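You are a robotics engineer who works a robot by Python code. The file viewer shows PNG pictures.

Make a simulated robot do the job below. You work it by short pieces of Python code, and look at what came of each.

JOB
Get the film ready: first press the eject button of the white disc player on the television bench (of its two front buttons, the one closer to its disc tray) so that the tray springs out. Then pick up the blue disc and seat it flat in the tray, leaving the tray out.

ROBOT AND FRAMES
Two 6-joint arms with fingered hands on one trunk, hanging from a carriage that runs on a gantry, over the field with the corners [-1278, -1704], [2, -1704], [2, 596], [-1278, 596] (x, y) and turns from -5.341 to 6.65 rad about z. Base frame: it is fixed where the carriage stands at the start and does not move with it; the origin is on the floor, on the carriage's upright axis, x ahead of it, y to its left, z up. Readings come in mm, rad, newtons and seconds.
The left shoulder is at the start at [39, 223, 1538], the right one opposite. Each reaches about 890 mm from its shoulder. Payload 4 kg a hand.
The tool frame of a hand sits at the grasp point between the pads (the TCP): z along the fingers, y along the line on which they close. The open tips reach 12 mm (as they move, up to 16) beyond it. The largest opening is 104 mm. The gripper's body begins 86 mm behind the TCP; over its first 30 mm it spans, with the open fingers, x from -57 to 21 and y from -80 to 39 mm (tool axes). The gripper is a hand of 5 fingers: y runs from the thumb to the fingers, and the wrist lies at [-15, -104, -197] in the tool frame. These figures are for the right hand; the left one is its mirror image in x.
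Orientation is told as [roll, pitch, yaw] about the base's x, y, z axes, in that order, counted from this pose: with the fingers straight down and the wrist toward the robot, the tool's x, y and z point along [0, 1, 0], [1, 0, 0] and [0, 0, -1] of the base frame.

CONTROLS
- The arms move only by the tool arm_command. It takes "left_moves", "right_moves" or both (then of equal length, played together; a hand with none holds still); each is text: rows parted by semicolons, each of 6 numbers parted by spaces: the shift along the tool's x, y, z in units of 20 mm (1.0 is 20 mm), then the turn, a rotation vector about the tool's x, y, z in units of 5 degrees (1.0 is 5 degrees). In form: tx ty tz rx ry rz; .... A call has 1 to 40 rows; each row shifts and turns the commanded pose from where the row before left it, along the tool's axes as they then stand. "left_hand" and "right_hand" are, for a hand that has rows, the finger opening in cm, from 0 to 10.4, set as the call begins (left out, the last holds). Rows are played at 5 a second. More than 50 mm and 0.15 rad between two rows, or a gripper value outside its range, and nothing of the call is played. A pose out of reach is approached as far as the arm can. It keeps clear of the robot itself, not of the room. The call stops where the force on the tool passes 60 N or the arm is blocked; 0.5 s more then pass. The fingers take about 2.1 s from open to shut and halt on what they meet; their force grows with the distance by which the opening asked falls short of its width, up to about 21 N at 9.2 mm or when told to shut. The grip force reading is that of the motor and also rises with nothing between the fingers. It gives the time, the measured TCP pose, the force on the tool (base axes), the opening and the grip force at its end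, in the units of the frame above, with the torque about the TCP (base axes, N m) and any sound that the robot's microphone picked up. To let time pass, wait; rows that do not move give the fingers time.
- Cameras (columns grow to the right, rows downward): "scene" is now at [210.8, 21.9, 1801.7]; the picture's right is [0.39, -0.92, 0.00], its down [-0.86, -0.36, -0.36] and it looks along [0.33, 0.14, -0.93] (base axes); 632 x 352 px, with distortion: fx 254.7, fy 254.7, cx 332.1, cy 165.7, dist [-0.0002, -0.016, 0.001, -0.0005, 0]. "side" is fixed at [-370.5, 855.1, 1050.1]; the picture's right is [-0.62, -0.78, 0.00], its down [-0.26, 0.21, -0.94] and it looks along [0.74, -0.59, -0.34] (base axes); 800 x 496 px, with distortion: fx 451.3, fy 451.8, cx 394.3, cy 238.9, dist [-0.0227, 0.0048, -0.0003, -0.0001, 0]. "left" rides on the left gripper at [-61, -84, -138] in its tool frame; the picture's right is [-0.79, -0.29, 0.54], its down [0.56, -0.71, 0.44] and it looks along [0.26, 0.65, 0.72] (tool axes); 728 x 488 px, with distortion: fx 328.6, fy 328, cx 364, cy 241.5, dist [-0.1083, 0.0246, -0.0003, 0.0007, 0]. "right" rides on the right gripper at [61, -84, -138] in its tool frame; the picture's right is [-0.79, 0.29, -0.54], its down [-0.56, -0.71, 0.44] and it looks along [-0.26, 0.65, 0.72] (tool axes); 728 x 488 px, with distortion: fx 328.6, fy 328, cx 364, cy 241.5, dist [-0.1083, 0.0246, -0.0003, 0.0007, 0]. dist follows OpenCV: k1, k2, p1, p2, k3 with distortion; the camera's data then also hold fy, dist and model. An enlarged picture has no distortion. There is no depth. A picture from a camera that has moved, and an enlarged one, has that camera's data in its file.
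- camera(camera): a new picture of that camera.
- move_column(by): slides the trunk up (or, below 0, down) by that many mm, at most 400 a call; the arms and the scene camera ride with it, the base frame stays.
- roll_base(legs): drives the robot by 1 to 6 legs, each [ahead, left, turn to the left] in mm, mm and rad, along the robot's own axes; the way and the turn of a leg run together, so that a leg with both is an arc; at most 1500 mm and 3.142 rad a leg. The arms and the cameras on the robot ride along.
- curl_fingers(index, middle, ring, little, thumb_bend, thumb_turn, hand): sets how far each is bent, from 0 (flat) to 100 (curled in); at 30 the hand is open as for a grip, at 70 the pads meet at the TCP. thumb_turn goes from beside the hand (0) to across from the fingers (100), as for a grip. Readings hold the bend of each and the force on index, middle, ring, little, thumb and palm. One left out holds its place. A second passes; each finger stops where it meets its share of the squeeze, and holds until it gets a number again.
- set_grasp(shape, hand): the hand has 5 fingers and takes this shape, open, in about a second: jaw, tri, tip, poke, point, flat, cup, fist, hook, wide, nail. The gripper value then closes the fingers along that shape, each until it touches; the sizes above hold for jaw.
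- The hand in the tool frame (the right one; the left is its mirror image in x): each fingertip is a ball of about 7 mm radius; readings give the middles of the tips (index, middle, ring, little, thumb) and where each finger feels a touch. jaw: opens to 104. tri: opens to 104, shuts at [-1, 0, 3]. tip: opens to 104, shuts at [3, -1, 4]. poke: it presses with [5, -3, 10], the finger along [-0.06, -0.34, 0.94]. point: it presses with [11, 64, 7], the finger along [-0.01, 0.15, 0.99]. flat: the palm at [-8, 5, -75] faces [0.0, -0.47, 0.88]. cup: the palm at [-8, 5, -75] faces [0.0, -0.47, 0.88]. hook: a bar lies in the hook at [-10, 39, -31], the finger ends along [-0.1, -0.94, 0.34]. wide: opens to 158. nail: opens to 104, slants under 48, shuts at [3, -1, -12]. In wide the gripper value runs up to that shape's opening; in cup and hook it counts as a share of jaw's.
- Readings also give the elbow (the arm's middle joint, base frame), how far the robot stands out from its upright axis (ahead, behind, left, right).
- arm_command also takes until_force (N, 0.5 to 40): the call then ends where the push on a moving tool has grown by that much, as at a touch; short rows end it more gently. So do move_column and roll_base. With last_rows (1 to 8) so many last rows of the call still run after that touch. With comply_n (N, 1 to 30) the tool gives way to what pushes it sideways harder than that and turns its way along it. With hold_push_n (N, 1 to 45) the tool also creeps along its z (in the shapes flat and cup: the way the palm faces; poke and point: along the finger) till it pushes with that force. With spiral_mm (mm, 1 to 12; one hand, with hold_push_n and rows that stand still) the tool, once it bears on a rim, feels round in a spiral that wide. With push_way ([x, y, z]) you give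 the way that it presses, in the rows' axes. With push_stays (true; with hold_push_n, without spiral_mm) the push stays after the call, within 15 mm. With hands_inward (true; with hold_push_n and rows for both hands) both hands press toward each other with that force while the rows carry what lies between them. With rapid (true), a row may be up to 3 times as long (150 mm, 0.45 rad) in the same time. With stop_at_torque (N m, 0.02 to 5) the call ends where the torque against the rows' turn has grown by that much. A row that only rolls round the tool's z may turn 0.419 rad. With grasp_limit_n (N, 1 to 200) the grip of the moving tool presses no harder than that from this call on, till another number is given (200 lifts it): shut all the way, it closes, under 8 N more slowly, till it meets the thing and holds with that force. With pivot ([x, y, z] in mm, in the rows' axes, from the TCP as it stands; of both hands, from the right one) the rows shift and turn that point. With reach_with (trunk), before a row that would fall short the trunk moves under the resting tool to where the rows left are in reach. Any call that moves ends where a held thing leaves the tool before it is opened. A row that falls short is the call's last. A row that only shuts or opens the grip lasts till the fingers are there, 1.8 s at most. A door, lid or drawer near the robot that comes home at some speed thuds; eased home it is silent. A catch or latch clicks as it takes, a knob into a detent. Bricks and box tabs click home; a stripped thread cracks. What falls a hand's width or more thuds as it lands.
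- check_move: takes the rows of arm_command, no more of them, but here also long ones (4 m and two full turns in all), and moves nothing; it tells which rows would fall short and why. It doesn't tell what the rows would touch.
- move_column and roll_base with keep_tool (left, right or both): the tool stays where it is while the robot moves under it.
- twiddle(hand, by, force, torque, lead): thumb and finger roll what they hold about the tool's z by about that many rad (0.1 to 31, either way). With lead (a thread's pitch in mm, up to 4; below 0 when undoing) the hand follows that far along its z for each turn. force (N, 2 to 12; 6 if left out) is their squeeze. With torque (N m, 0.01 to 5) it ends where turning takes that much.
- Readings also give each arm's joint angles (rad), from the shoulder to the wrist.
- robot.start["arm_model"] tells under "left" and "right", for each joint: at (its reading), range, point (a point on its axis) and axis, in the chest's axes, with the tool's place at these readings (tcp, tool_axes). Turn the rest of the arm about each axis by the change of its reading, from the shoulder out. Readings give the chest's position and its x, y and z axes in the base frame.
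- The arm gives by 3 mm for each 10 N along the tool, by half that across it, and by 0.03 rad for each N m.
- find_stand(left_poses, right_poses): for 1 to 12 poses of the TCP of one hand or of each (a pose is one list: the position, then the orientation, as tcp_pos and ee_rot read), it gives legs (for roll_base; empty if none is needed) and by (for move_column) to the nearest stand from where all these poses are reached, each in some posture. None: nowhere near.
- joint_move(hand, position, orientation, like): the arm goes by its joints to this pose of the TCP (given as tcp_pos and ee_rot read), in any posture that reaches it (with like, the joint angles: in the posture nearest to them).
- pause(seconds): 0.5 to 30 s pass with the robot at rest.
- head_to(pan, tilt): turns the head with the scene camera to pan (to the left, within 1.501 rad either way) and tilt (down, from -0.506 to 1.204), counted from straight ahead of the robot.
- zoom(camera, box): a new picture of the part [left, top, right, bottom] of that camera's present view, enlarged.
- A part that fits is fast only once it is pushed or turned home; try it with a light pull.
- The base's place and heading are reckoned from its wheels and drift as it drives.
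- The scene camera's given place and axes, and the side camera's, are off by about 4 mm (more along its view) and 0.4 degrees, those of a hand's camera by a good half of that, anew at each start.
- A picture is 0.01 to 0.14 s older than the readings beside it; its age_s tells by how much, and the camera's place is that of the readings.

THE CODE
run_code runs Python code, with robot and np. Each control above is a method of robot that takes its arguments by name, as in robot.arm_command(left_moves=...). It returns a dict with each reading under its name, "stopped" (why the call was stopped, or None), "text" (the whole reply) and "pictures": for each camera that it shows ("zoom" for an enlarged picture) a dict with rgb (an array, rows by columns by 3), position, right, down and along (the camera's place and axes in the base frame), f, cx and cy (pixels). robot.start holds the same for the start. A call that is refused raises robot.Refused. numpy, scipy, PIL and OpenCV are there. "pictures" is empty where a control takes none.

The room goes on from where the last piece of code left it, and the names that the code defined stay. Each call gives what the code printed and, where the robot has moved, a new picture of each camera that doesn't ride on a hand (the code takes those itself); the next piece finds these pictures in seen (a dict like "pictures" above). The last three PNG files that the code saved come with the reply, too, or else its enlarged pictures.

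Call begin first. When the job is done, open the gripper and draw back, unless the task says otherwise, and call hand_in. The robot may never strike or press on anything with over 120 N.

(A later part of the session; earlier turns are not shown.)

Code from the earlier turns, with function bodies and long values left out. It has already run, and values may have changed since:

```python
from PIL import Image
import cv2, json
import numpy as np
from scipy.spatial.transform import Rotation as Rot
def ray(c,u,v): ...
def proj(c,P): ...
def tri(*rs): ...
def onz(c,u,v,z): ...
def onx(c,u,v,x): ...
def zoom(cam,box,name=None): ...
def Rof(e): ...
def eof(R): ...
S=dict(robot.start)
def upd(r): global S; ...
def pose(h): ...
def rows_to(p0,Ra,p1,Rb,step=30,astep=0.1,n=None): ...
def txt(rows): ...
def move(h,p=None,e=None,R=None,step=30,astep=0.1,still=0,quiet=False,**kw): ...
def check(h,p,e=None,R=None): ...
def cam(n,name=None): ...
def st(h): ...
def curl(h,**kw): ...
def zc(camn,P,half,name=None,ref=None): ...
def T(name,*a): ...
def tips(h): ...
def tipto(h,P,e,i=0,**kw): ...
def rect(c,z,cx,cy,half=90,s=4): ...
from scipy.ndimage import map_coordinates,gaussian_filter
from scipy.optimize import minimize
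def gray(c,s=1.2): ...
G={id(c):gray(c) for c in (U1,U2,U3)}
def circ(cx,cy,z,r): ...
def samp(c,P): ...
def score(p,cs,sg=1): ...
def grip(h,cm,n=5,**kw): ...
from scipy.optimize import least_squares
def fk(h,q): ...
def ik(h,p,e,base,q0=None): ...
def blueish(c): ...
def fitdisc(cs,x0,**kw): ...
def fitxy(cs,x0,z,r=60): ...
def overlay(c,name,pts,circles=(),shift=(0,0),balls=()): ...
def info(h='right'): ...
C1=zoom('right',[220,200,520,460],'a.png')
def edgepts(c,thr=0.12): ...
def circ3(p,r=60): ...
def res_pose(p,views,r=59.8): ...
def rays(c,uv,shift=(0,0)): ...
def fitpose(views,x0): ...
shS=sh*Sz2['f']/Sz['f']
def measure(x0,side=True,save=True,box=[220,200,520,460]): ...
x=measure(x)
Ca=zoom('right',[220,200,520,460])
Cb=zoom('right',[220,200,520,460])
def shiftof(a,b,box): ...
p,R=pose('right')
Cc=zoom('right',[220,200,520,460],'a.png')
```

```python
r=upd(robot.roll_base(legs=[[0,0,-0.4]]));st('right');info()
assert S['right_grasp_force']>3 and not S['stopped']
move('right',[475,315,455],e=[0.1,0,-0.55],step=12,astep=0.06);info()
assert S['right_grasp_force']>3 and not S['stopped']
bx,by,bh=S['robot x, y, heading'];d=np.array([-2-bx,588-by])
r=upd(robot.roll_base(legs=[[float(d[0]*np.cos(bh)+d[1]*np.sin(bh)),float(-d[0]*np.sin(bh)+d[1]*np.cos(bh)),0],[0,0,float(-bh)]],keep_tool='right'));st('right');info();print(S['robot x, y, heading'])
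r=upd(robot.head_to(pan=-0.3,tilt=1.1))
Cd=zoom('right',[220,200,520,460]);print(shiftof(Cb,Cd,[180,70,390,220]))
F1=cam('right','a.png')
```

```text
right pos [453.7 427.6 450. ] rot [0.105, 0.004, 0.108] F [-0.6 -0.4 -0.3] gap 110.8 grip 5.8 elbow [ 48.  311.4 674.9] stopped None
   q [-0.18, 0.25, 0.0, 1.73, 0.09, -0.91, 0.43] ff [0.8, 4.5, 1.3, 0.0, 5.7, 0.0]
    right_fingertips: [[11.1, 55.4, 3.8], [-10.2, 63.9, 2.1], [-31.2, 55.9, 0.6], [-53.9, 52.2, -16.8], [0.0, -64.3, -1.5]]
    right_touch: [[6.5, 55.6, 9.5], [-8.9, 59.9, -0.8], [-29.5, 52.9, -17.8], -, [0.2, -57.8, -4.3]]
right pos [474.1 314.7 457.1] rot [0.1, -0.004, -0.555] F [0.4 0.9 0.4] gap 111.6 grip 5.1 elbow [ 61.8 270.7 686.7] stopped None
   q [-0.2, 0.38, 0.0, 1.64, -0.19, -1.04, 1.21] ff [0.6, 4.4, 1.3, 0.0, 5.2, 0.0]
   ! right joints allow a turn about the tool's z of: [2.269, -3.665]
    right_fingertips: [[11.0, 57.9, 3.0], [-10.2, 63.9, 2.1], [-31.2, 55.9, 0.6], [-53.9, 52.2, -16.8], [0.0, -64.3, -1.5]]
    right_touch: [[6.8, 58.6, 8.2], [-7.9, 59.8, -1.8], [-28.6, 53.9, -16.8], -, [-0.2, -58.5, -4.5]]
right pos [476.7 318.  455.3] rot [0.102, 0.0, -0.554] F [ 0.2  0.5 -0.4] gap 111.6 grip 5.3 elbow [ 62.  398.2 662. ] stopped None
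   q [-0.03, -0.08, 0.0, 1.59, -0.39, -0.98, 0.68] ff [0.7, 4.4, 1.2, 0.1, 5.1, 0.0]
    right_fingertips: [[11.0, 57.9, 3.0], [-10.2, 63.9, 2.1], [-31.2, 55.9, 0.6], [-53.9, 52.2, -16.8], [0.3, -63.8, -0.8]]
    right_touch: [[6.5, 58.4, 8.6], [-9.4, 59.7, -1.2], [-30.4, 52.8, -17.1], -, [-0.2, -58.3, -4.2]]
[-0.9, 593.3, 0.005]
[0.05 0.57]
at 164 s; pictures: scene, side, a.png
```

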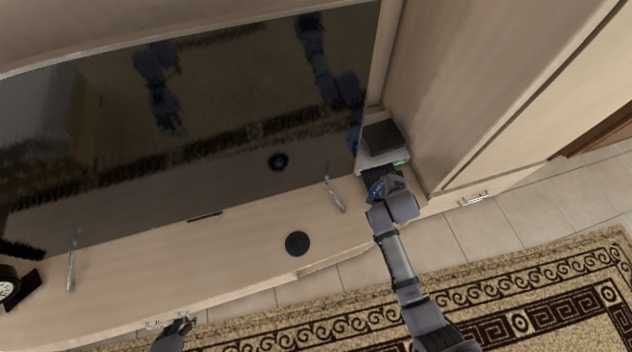

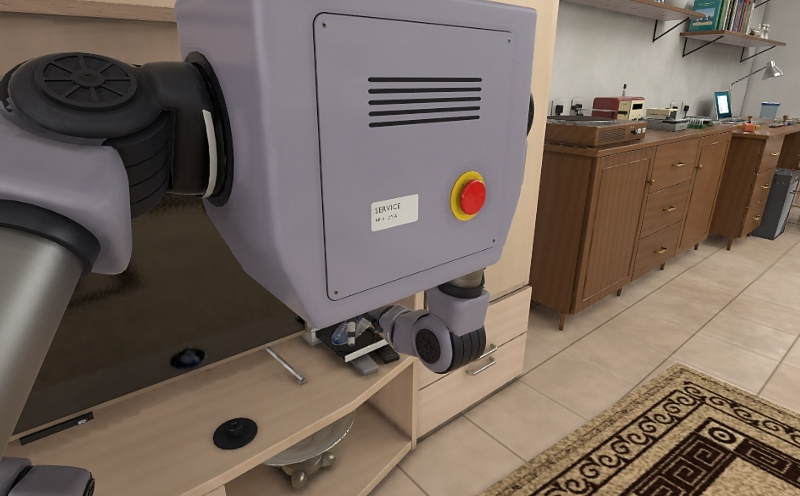

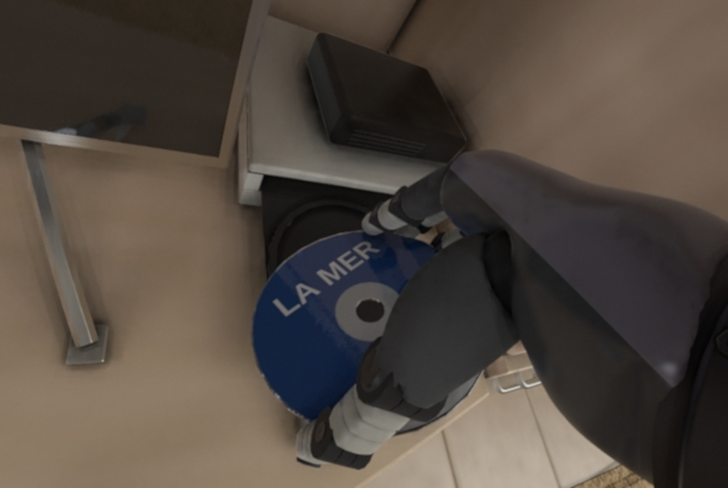

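```python
move('right',[445,262,480],e=[0.1,0,-0.85],step=12,astep=0.06,still=2);info()
H1f=cam('right','a.png');H1=zc('right',[534,275,390],140,None,H1f)
check('left',[380,740,500],e=[0,-0.15,-1.05])
G[id(H1)]=gray(H1)
def fitring(cs,x0,z=389.6,r=61.46):
    best=min((score([x0[0]+a,x0[1]+b,z,r],cs),x0[0]+a,x0[1]+b) for a in np.arange(-8,8.1,1) for b in np.arange(-8,8.1,1))
    o=minimize(lambda p:score([p[0],p[1],z,r],cs),best[1:],method='Nelder-Mead',options=dict(initial_simplex=np.array(best[1:])+np.vstack([np.zeros(2),np.eye(2)*.5])));return o.x,o.fun
xy,f=fitring((H1,),[534,275]);print(xy,f)
Hb=dict(H1);Hb['rgb']=np.clip(H1['rgb']*2.5,0,255).astype(np.uint8)
overlay(Hb,'b.png',[],[circ(xy[0],xy[1],389.6,61.46)[::3]])
```

```text
right pos [443.9 260.8 480.8] rot [0.101, -0.002, -0.846] F [-0.6  0.4  0.1] gap 111.6 grip 4.7 elbow [ 40.6 370.4 660.6] stopped None
   q [-0.09, 0.0, 0.0, 1.71, -0.46, -1.14, 0.97] ff [0.6, 4.3, 1.3, 0.0, 5.2, 0.0]
   ! right joints allow a turn about the tool's z of: [1.571, -2.967]
    right_mean force: [0.19, -0.13, -0.08]
    right_fingertips: [[11.0, 57.9, 3.0], [-10.2, 63.9, 2.1], [-31.2, 55.9, 0.6], [-53.9, 52.2, -16.8], [0.3, -63.8, -0.8]]
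    right_touch: [[7.5, 58.0, 7.8], [-8.7, 59.6, 0.1], [-30.1, 53.1, -16.2], -, [-0.5, -57.5, -3.9]]
every row is in reach
left fingertips at the last pose, as now bent (base frame): [[398.0, 683.0, 507.0], [416.0, 693.0, 506.0], [434.0, 704.0, 510.0], [452.0, 722.0, 527.0], [350.0, 789.0, 490.0]]
[531.82 276.41] -5.500801669279728
at 165 s; pictures: scene, side, a.png, b.png
```

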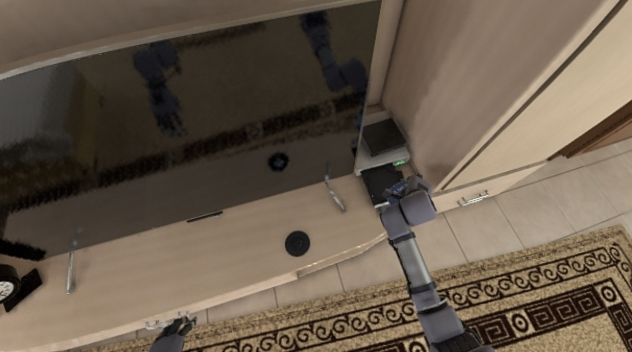

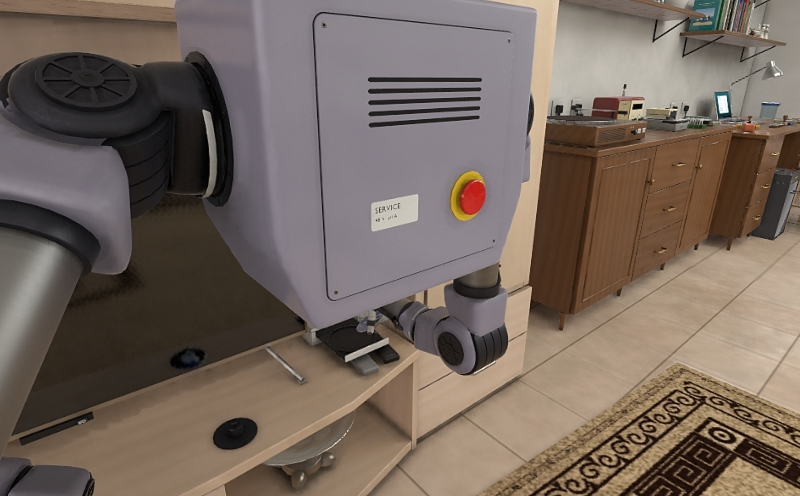

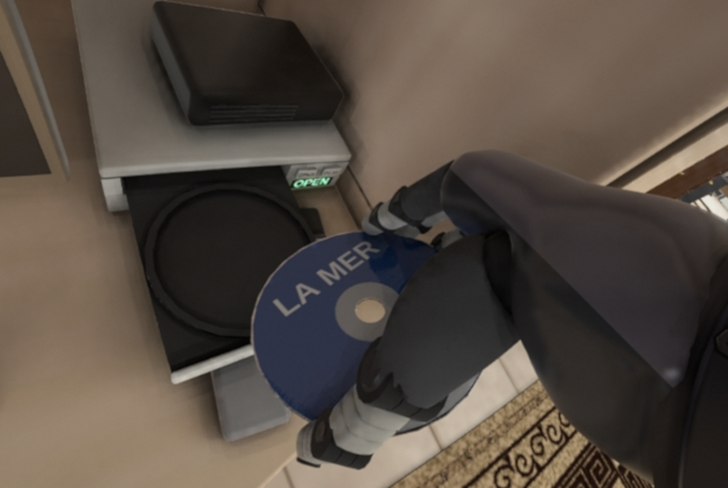

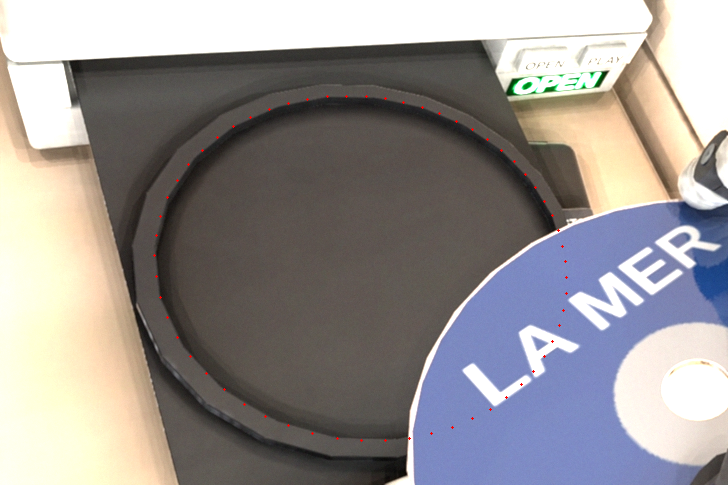

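```python
ringc=np.array([531.8,276.4,389.6])
dC=np.array([-6.5,1.0,-4.5]);dN=np.array([0.555,0.065,-0.829]);dN/=np.linalg.norm(dN)
def place_pose(e,gap,dC=dC,dN=dN,rc=ringc,floor=385.6,rlow=60.3):
    R=Rof(e);n=R@dN;u=np.array([n[0],n[1],0]);u/=np.linalg.norm(u);al=np.arccos(n[2])
    dlow=u*np.cos(al)-np.array([0,0,np.sin(al)])
    low=np.array([rc[0],rc[1],floor+gap+2])+rlow*u
    cen=low-60*dlow
    return cen-R@dC,np.degrees(al),u
EP=[0.18,0,-1.05]
P,al,u=place_pose(EP,0);print(P,al,u,ik('right',P,EP,[0,593,0,1008])[:2])
move('right',P+[-10,0,40],e=EP,step=10,astep=0.05,still=2);info()
move('left',[380,740,500],e=[0,-0.15,-1.05],step=30,astep=0.1,still=2)
L1f=cam('left','a.png');L1=zc('left',[532,276,400],70,'b.png',L1f)
H2f=cam('right','c.png')
```

```text
[542.59 282.74 408.52] 23.76574302515869 [0.94 0.35 0.  ] (array([ 0.23, -0.06,  0.  ,  1.06, -0.68, -0.91,  1.44]), 0.0)
right pos [533.1 282.2 448.9] rot [0.182, 0.002, -1.05] F [-0.8  0.5  0. ] gap 111.6 grip 4.9 elbow [130.8 392.4 674.2] stopped None
   q [0.18, -0.06, 0.0, 1.27, -0.62, -1.04, 1.32] ff [0.6, 4.3, 1.3, 0.0, 5.1, 0.1]
   ! right joints allow a turn about the tool's z of: [1.745, -2.967]
    right_mean force: [-0.11, -0.35, -0.3]
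    right_fingertips: [[11.0, 57.9, 3.0], [-10.0, 62.8, 2.0], [-31.2, 55.9, 0.6], [-53.9, 52.2, -16.8], [0.3, -63.8, -0.8]]
    right_touch: [[6.9, 57.3, 7.5], [-9.1, 59.1, -2.8], [-30.4, 53.2, -17.2], -, [0.4, -58.0, -4.2]]
left pos [379.1 738.3 501.3] rot [0.004, -0.148, -1.045] F [ 0.  -0.1 -0.4] gap 103.8 grip 0.2 elbow [ 11.7 808.1 663.1] stopped None
   q [-0.17, -0.03, 0.0, 2.02, 0.65, -1.42, -1.02] ff [0.0, 0.0, 0.0, 0.0, 0.0, 0.1]
   ! left joints allow a turn about the tool's z of: [0.873, -0.349]
at 171 s; pictures: scene, side, a.png, b.png, c.png
```

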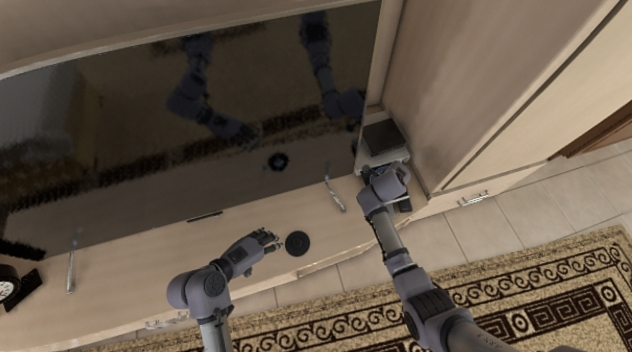

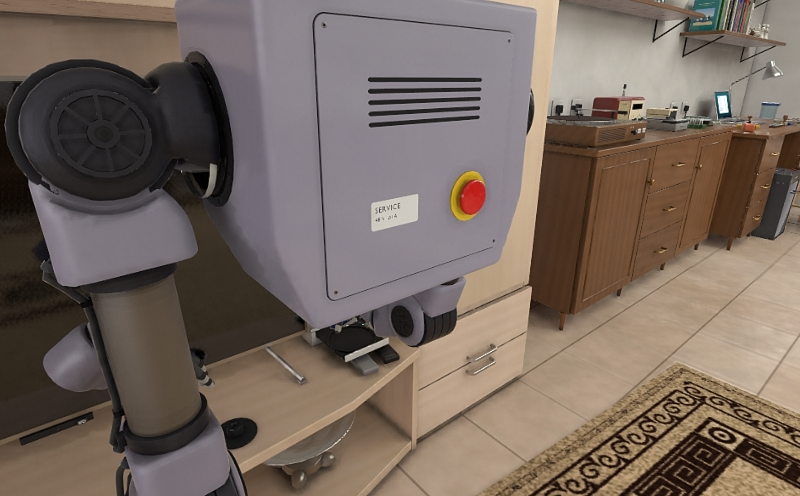

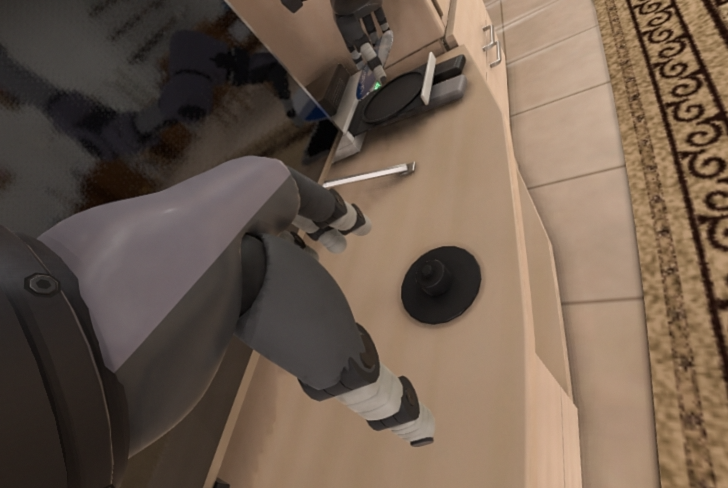

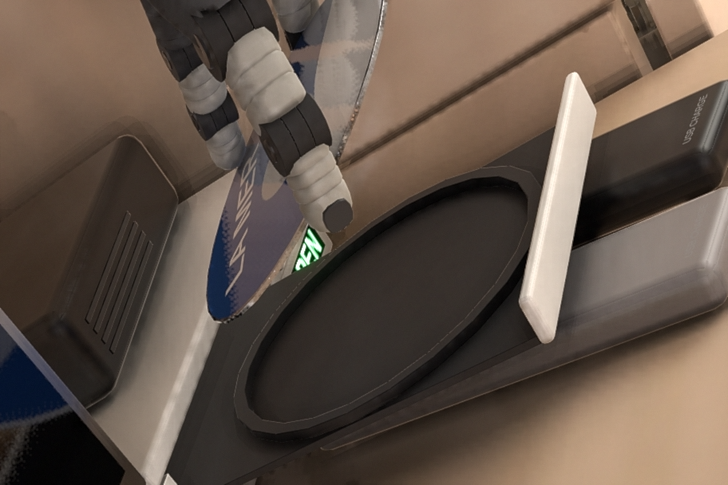

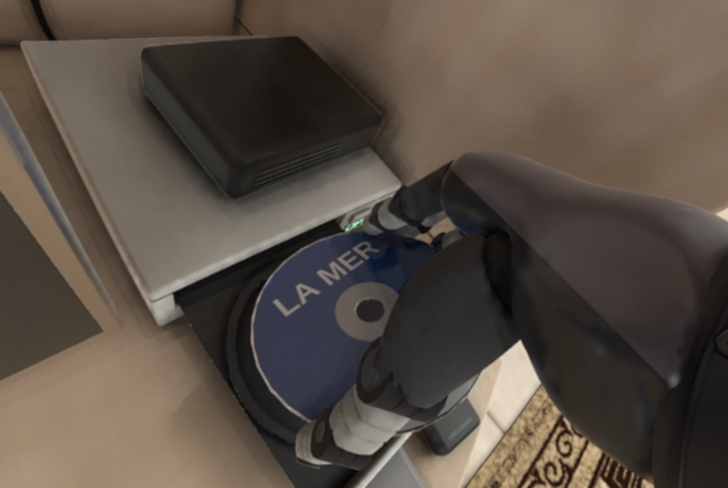

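```python
def disc_now():
    p,R=pose('right');c=p+R@dC;n=R@dN
    a=np.cross([0,0,1.],n);s=np.linalg.norm(a);rv=a/s*np.arccos(n[2])
    return np.r_[c,rv[:2]]
def ringshift(c,rc):
    G[id(c)]=gray(c);P1=proj(c,circ(rc[0],rc[1],rc[2],61.46+.5));P0=proj(c,circ(rc[0],rc[1],rc[2],61.46-.5))
    def sc(s):
        f=lambda uv:map_coordinates(G[id(c)],[uv[:,1]+s[1],uv[:,0]+s[0]],order=1,mode='nearest')
        return -np.clip(f(P1)-f(P0),-6,6).mean()
    b=min((sc((a,b_)),a,b_) for a in range(-24,25,1) for b_ in range(-24,25,1))
    return np.array(b[1:],float),b[0]
def bright(c,k=2.0):
    d=dict(c);d['rgb']=(255*np.clip(c['rgb']/255*k/1.4,0,1)**0.7).astype(np.uint8);return d
LBOX=None
shL,f=ringshift(L1,ringc);print(shL,f)
overlay(bright(L1),'c.png',tips('right'),[circ(*ringc,61.46)[::2],circ3(disc_now())[::2]],shL)
u0,v0=proj(L1f,[532,276,400])[0];LBOX=[int(u0-70),int(v0-70*488/728),int(u0+70),int(v0+70*488/728)]
P,al,u=place_pose(EP,9,rlow=59)
move('right',P,e=EP,step=4,still=2,until_force=2);info()
def views(tag=''):
    global Lz,Rz
    Lz=zoom('left',LBOX);Rz=zoom('right',[200,200,500,460])
    x=disc_now();cc=circ3(x);print('model disc',x,'low',cc[cc[:,2].argmin()])
    overlay(bright(Lz),'a.png',tips('right'),[circ(*ringc,61.46)[::3],cc[::3]],shL)
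    overlay(bright(Rz),'b.png',[],[circ(*ringc,61.46)[::3],cc[::3]])
views()
```

```text
[-1. 19.] -3.642619907225443
right pos [540.7 282.1 415.8] rot [0.182, 0.001, -1.05] F [0.3 0.2 0.3] gap 111.6 grip 5.4 elbow [144.3 390.  677.9] stopped None
   q [0.21, -0.05, 0.0, 1.11, -0.66, -0.94, 1.41] ff [0.6, 4.2, 1.2, 0.1, 5.1, 0.1]
   ! right joints allow a turn about the tool's z of: [1.222, -2.618]
    right_mean force: [0.21, 0.1, -0.17]
    right_fingertips: [[11.0, 57.9, 3.0], [-10.0, 62.8, 2.0], [-31.2, 55.9, 0.6], [-53.9, 52.2, -16.8], [0.3, -63.8, -0.8]]
    right_touch: [[7.3, 58.5, 8.3], [-9.0, 60.4, -2.7], [-29.2, 53.1, -16.5], -, [0.5, -58.2, -4.2]]
model disc [534.95 277.64 419.05  -0.14   0.39] low [586.6  296.41 394.97]
at 173 s; pictures: scene, side, c.png, a.png, b.png
```

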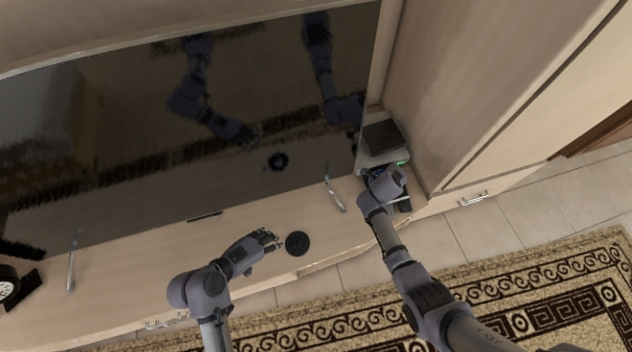

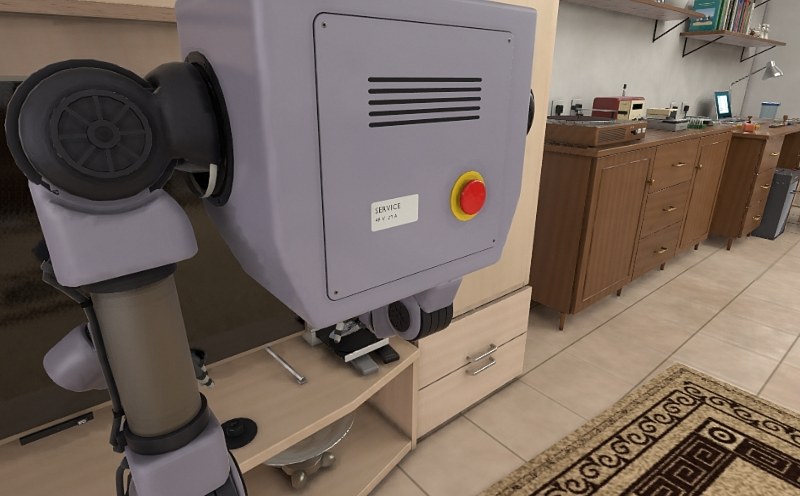

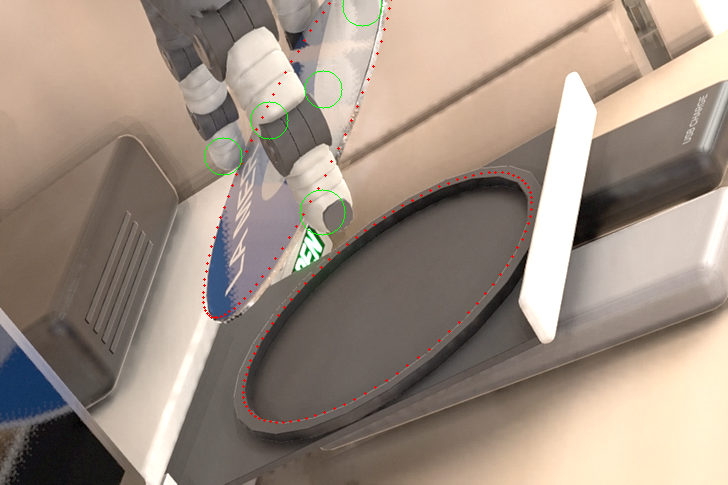

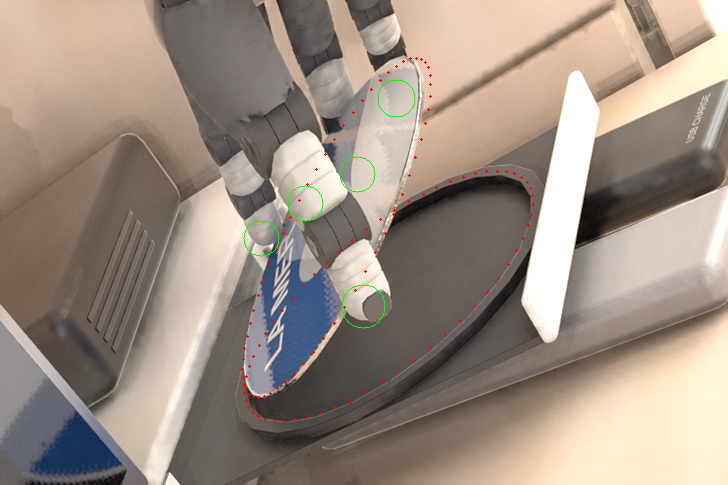

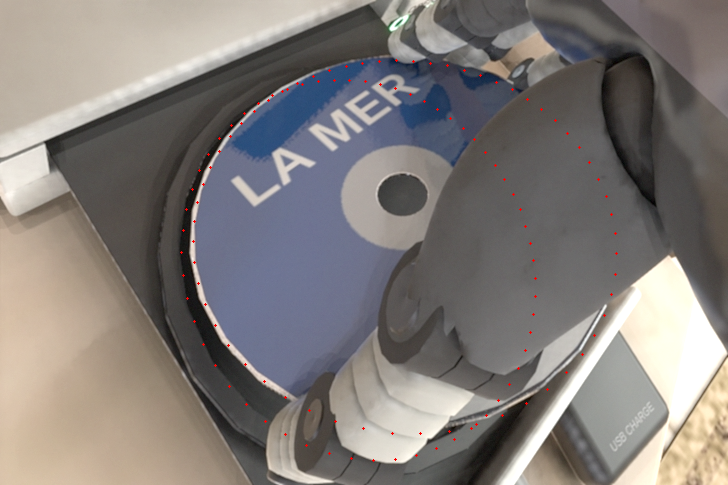

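```python
def grid(c,name,k=2,step=50,pts=(),gain=2.0):
    im=cv2.resize(bright(c,gain)['rgb'],None,fx=k,fy=k,interpolation=cv2.INTER_CUBIC)
    for P,col in pts:
        for u,v in P: cv2.circle(im,(int(round((u+.5)*k-.5)),int(round((v+.5)*k-.5))),1,col,-1)
    Image.fromarray(im).save(name)
Lz=zoom('left',LBOX);Rz=zoom('right',[200,200,500,460])
grid(Lz,'a.png');grid(Rz,'b.png')
```

```text
at 173 s; pictures: a.png, b.png
```

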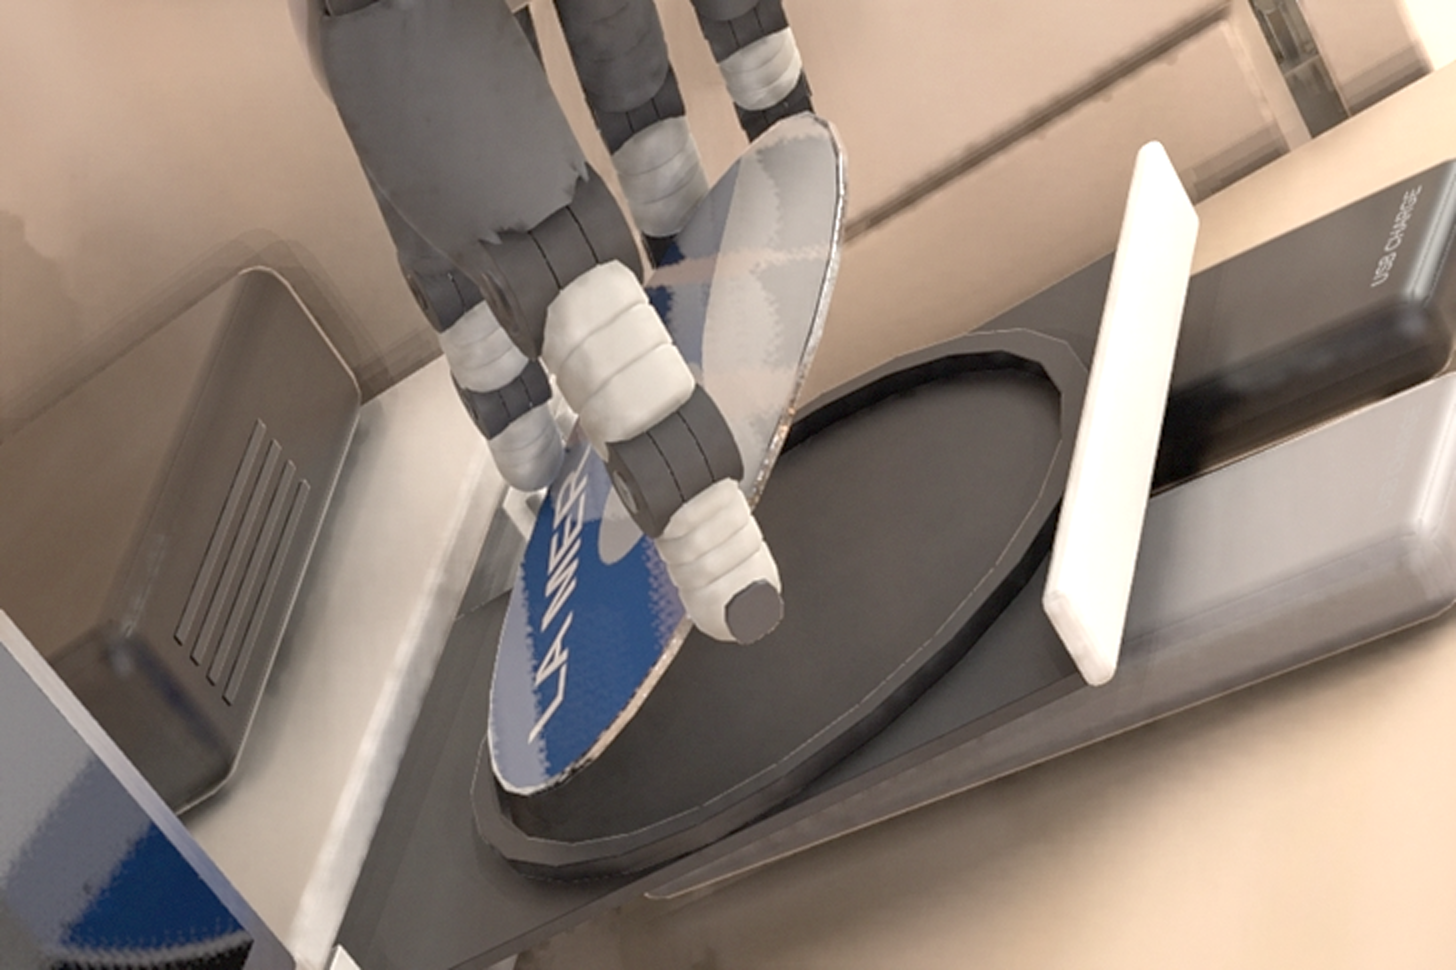

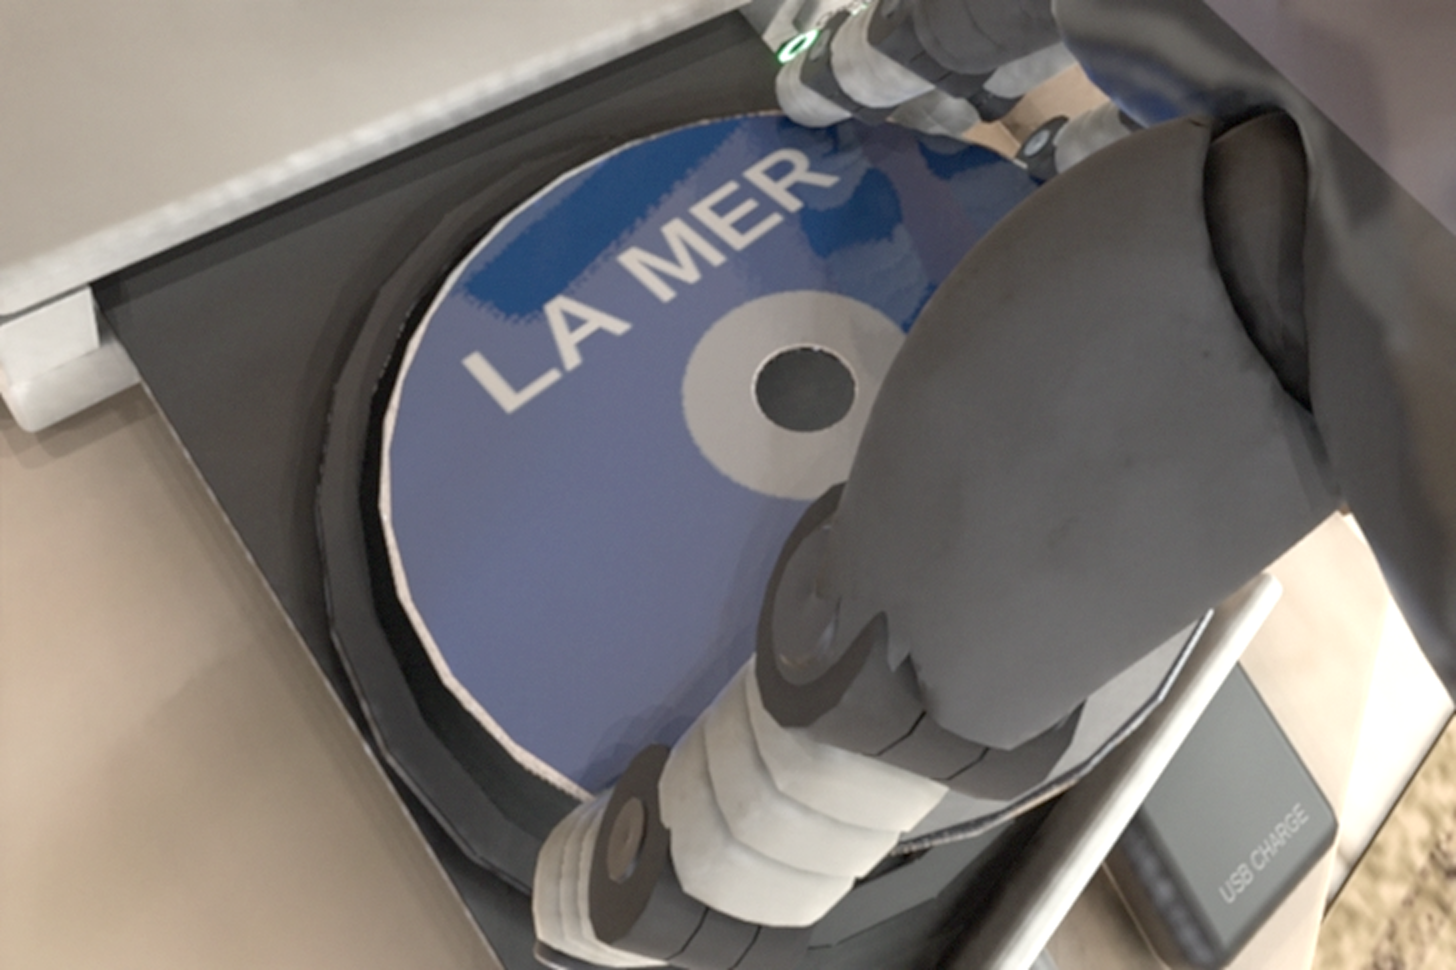

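```python
h=lambda L:(np.array(L,float)+.5)/2-.5
Lri=h([(790,412),(850,388),(920,364),(965,353),(1003,350),(1040,363),(1059,395),(1060,440),(1036,505),(985,580),(920,652),(850,712),(770,767),(700,806),(635,831),(575,842),(530,837),(503,815),(495,785)])
Lro=h([(900,356),(965,334),(1020,328),(1062,342),(475,800),(480,835),(505,858),(560,866)])
Ld=h([(491,720),(493,670),(505,610),(527,545),(499,770),(516,786),(810,113),(780,122),(745,150),(700,205),(660,265),(555,778),(600,740),(650,675),(755,480),(790,405),(820,305),(837,210),(836,150)])
Rri=h([(374,400),(362,480),(362,550),(385,630),(428,720),(500,788)])
Rro=h([(340,380),(322,480),(320,520),(335,630),(380,750),(480,858)])
Rd=h([(775,114),(700,122),(620,150),(560,178),(500,220),(450,280),(410,360),(391,440),(390,510),(412,600),(450,672),(510,738),(580,785),(900,126),(980,148),(1035,178),(1205,612),(1160,690),(1100,755),(1000,815),(920,838)])
Rg=h([(683,390),(800,290),(790,499),(712,322),(715,465)])
thf=np.linspace(0,2*np.pi,721)
def cpts(p,r):
    Rr=Rot.from_rotvec([p[3],p[4],0]).as_matrix()
    return np.array(p[:3])+np.stack([r*np.cos(thf),r*np.sin(thf),0*thf],1)@Rr.T
def pz(c,P):
    P=P-c['position'];z=P@c['along'];return np.stack([P@c['right']/z*c['f']+c['cx'],P@c['down']/z*c['f']+c['cy']],1)
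def dist(c,P,uv,s=(0,0)):
    Q=pz(c,P)+s;out=[]
    for q in uv:
        i=min(np.argmin(((Q-q)**2).sum(1)),len(Q)-2);t=Q[i+1]-Q[i];t/=np.linalg.norm(t);d=q-Q[i];out.append(t[0]*d[1]-t[1]*d[0])
    return np.array(out)
def joint(v):
    rc=np.r_[v[:3],0,0];d=v[3:8];s=v[8:10];ri,ro,rg=v[10:13]
    return np.r_[dist(Lz,cpts(rc,ri),Lri,s),dist(Lz,cpts(rc,ro),Lro,s),dist(Lz,cpts(d,59.8),Ld,s),
      dist(Rz,cpts(rc,ri),Rri),dist(Rz,cpts(rc,ro),Rro),dist(Rz,cpts(d,59.8),Rd),dist(Rz,cpts(d,rg),Rg),(v[2]-389.6)*.7,(ri-61.5)*2]
v0=np.r_[ringc,disc_now(),shL,61.5,66.5,18]
s=least_squares(joint,v0,loss='soft_l1',x_scale=[1]*6+[.02,.02]+[3,3,1,1,1]);v=s.x
print('ring',v[:3],'disc',v[3:6],np.degrees(v[6:8]),'model',disc_now()[:3],np.degrees(disc_now()[3:]),'shift',v[8:10],'radii',v[10:],'rms',np.sqrt((s.fun**2).mean()))
p,R=pose('right');n=Rot.from_rotvec([v[6],v[7],0]).as_matrix()[:,2];print('in tool',R.T@(v[3:6]-p),np.round(R.T@n,3).tolist())
def report(rc,d):
    n=Rot.from_rotvec([d[3],d[4],0]).as_matrix()[:,2];u=np.r_[n[:2],0];u/=np.linalg.norm(u);w=np.cross([0,0,1],u);al=np.arccos(n[2])
    low=d[:3]+60*(u*np.cos(al)-np.array([0,0,np.sin(al)]))
    print('tilt',round(np.degrees(al),1),'u',u,'low point: radial',round((low-rc)@u,2),'lateral',round((low-rc)@w,2),'height over ring top',round(low[2]-rc[2],2))
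    return low,u,w
report(v[:3],v[3:8])
grid(Lz,'a.png',pts=[(pz(Lz,cpts(np.r_[v[:3],0,0],v[10]))[::8]+v[8:10],(255,0,0)),(pz(Lz,cpts(np.r_[v[:2],v[2]-5,0,0],v[10]))[::8]+v[8:10],(0,255,255)),(pz(Lz,cpts(v[3:8],59.8))[::8]+v[8:10],(0,255,0))])
grid(Rz,'b.png',pts=[(pz(Rz,cpts(np.r_[v[:3],0,0],v[10]))[::8],(255,0,0)),(pz(Rz,cpts(v[3:8],59.8))[::8],(0,255,0))])
```

```text
ring [533.19 276.37 387.59] disc [536.54 277.33 419.51] [-9.68 23.31] model [534.95 277.64 419.05] [-8.24 22.18] shift [ 0.52 15.47] radii [60.79 66.44 18.21] rms 1.685713566239675
in tool [-5.21  2.06 -4.73] [0.58, 0.053, -0.813]
tilt 25.2 u [0.92 0.38 0.  ] low point: radial 57.73 lateral -0.39 height over ring top 6.33
at 173 s; pictures: a.png, b.png
```

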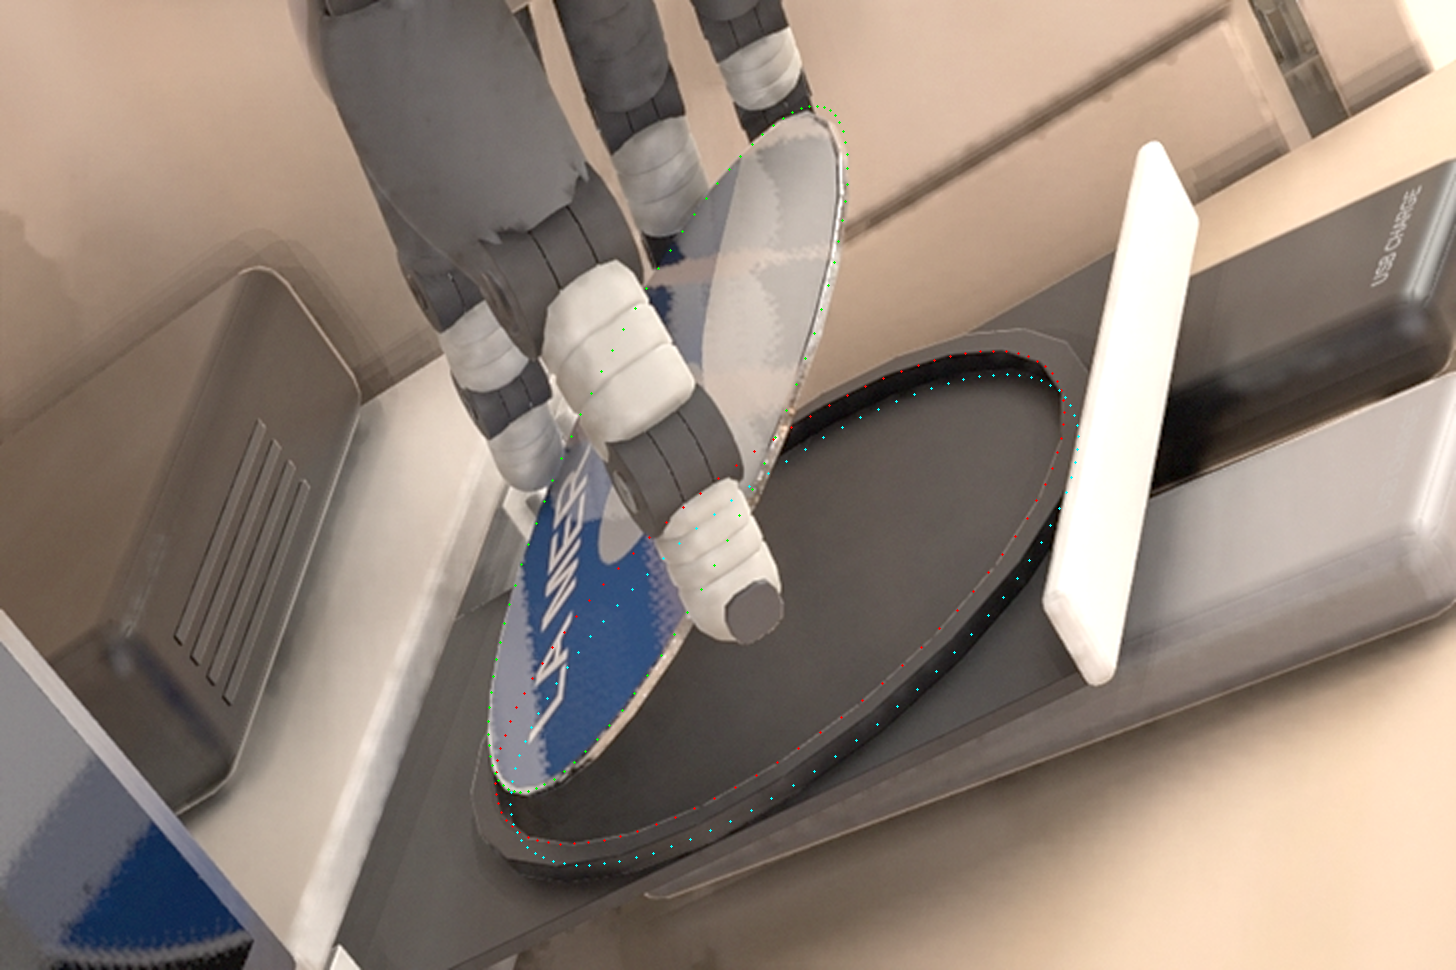

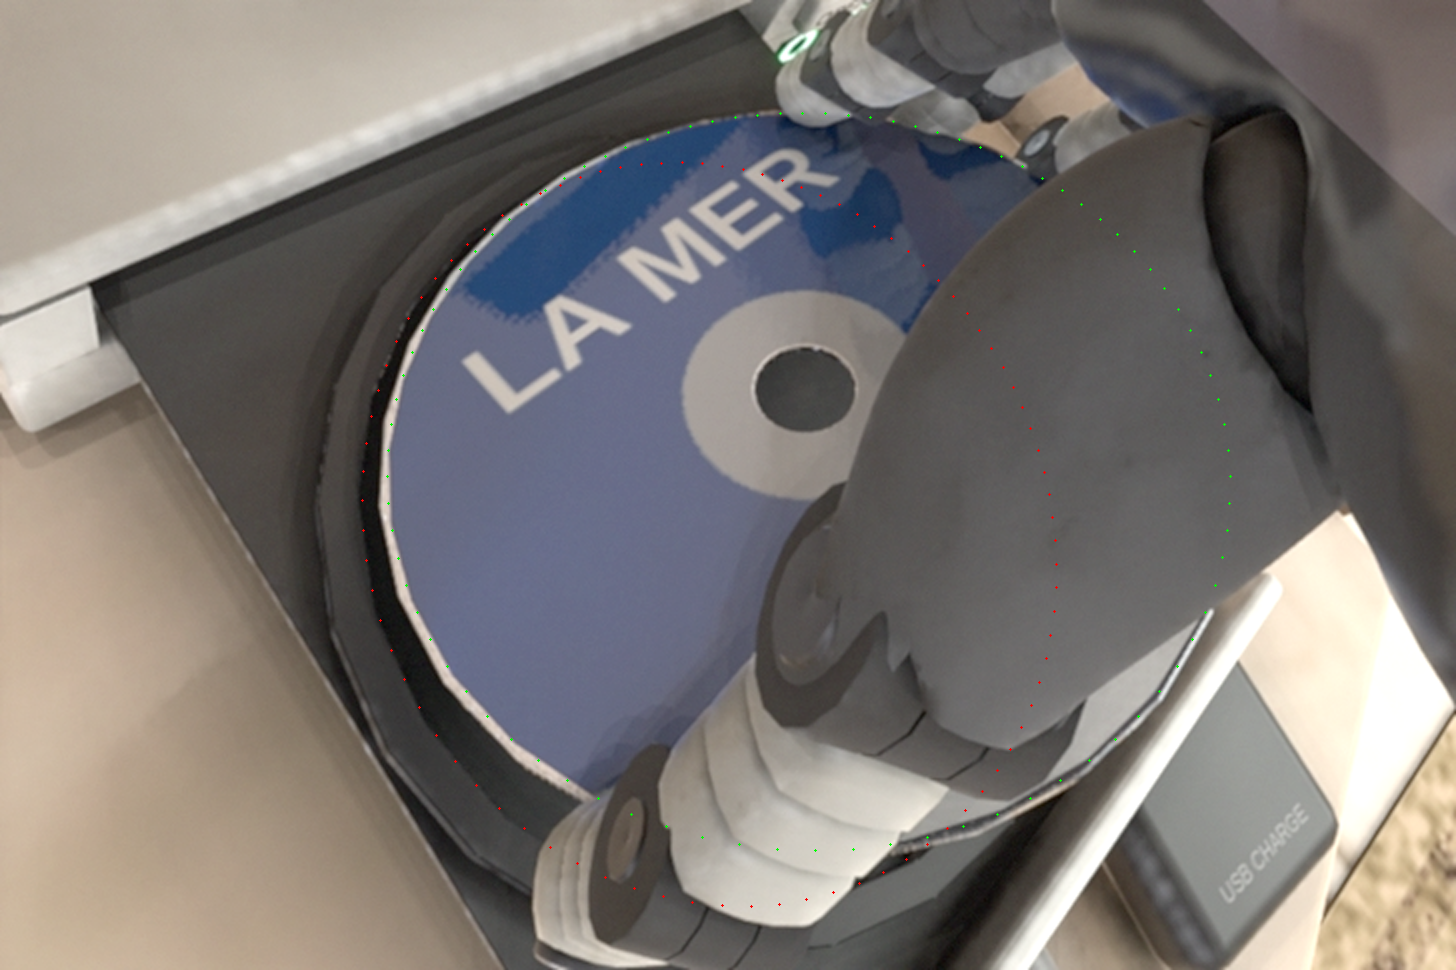

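```python
ringc=v[:3].copy();p,R=pose('right');dC=R.T@(v[3:6]-p);dN=R.T@n;shL=v[8:10].copy()
low,u,w=report(v[:3],v[3:8])
def rel(h_,d,n=None,still=2,**kw):
    p,R=pose(h_);d=np.array(d,float);n=n or max(1,int(np.ceil(np.linalg.norm(d)/1.0)))
    r=upd(robot.arm_command(**{h_+'_moves':txt([list(R.T@d/n/20)+[0,0,0]]*n+[[0]*6]*still)},**kw));st(h_);info(h_);return r
rel('right',1.2*u+0.3*w+[0,0,-8],until_force=2)
def views2():
    global Lz,Rz
    Lz=zoom('left',LBOX);Rz=zoom('right',[200,200,500,460]);d=disc_now();report(ringc,d)
    rc=np.r_[ringc,0,0]
    grid(Lz,'a.png',pts=[(pz(Lz,cpts(rc,61))[::12]+shL,(255,0,0)),(pz(Lz,cpts(d,59.8))[::12]+shL,(0,255,0))])
    grid(Rz,'b.png',pts=[(pz(Rz,cpts(rc,61))[::12],(255,0,0)),(pz(Rz,cpts(d,59.8))[::12],(0,255,0))])
views2()
```

```text
tilt 25.2 u [0.92 0.38 0.  ] low point: radial 57.73 lateral -0.39 height over ring top 6.33
right pos [541.8 283.  410.6] rot [0.182, 0.001, -1.05] F [ 0.8  0.6 -0.5] gap 111.6 grip 4.7 elbow [146.2 387.2 679.4] stopped None
   q [0.23, -0.05, 0.0, 1.06, -0.68, -0.92, 1.43] ff [0.6, 4.2, 1.3, 0.0, 5.1, 0.0]
   ! right joints allow a turn about the tool's z of: [1.222, -2.443]
    right_mean force: [0.15, -0.4, 0.35]
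    right_fingertips: [[11.0, 57.9, 3.0], [-10.0, 62.8, 2.0], [-31.2, 55.9, 0.6], [-53.9, 52.2, -16.8], [0.3, -63.8, -0.8]]
    right_touch: [[6.1, 58.4, 7.8], [-8.7, 60.2, -2.3], [-28.6, 53.3, -17.3], -, [-0.3, -58.4, -4.4]]
tilt 25.2 u [0.92 0.38 0.  ] low point: radial 59.09 lateral 0.02 height over ring top 1.13
at 176 s; pictures: scene, side, a.png, b.png
```

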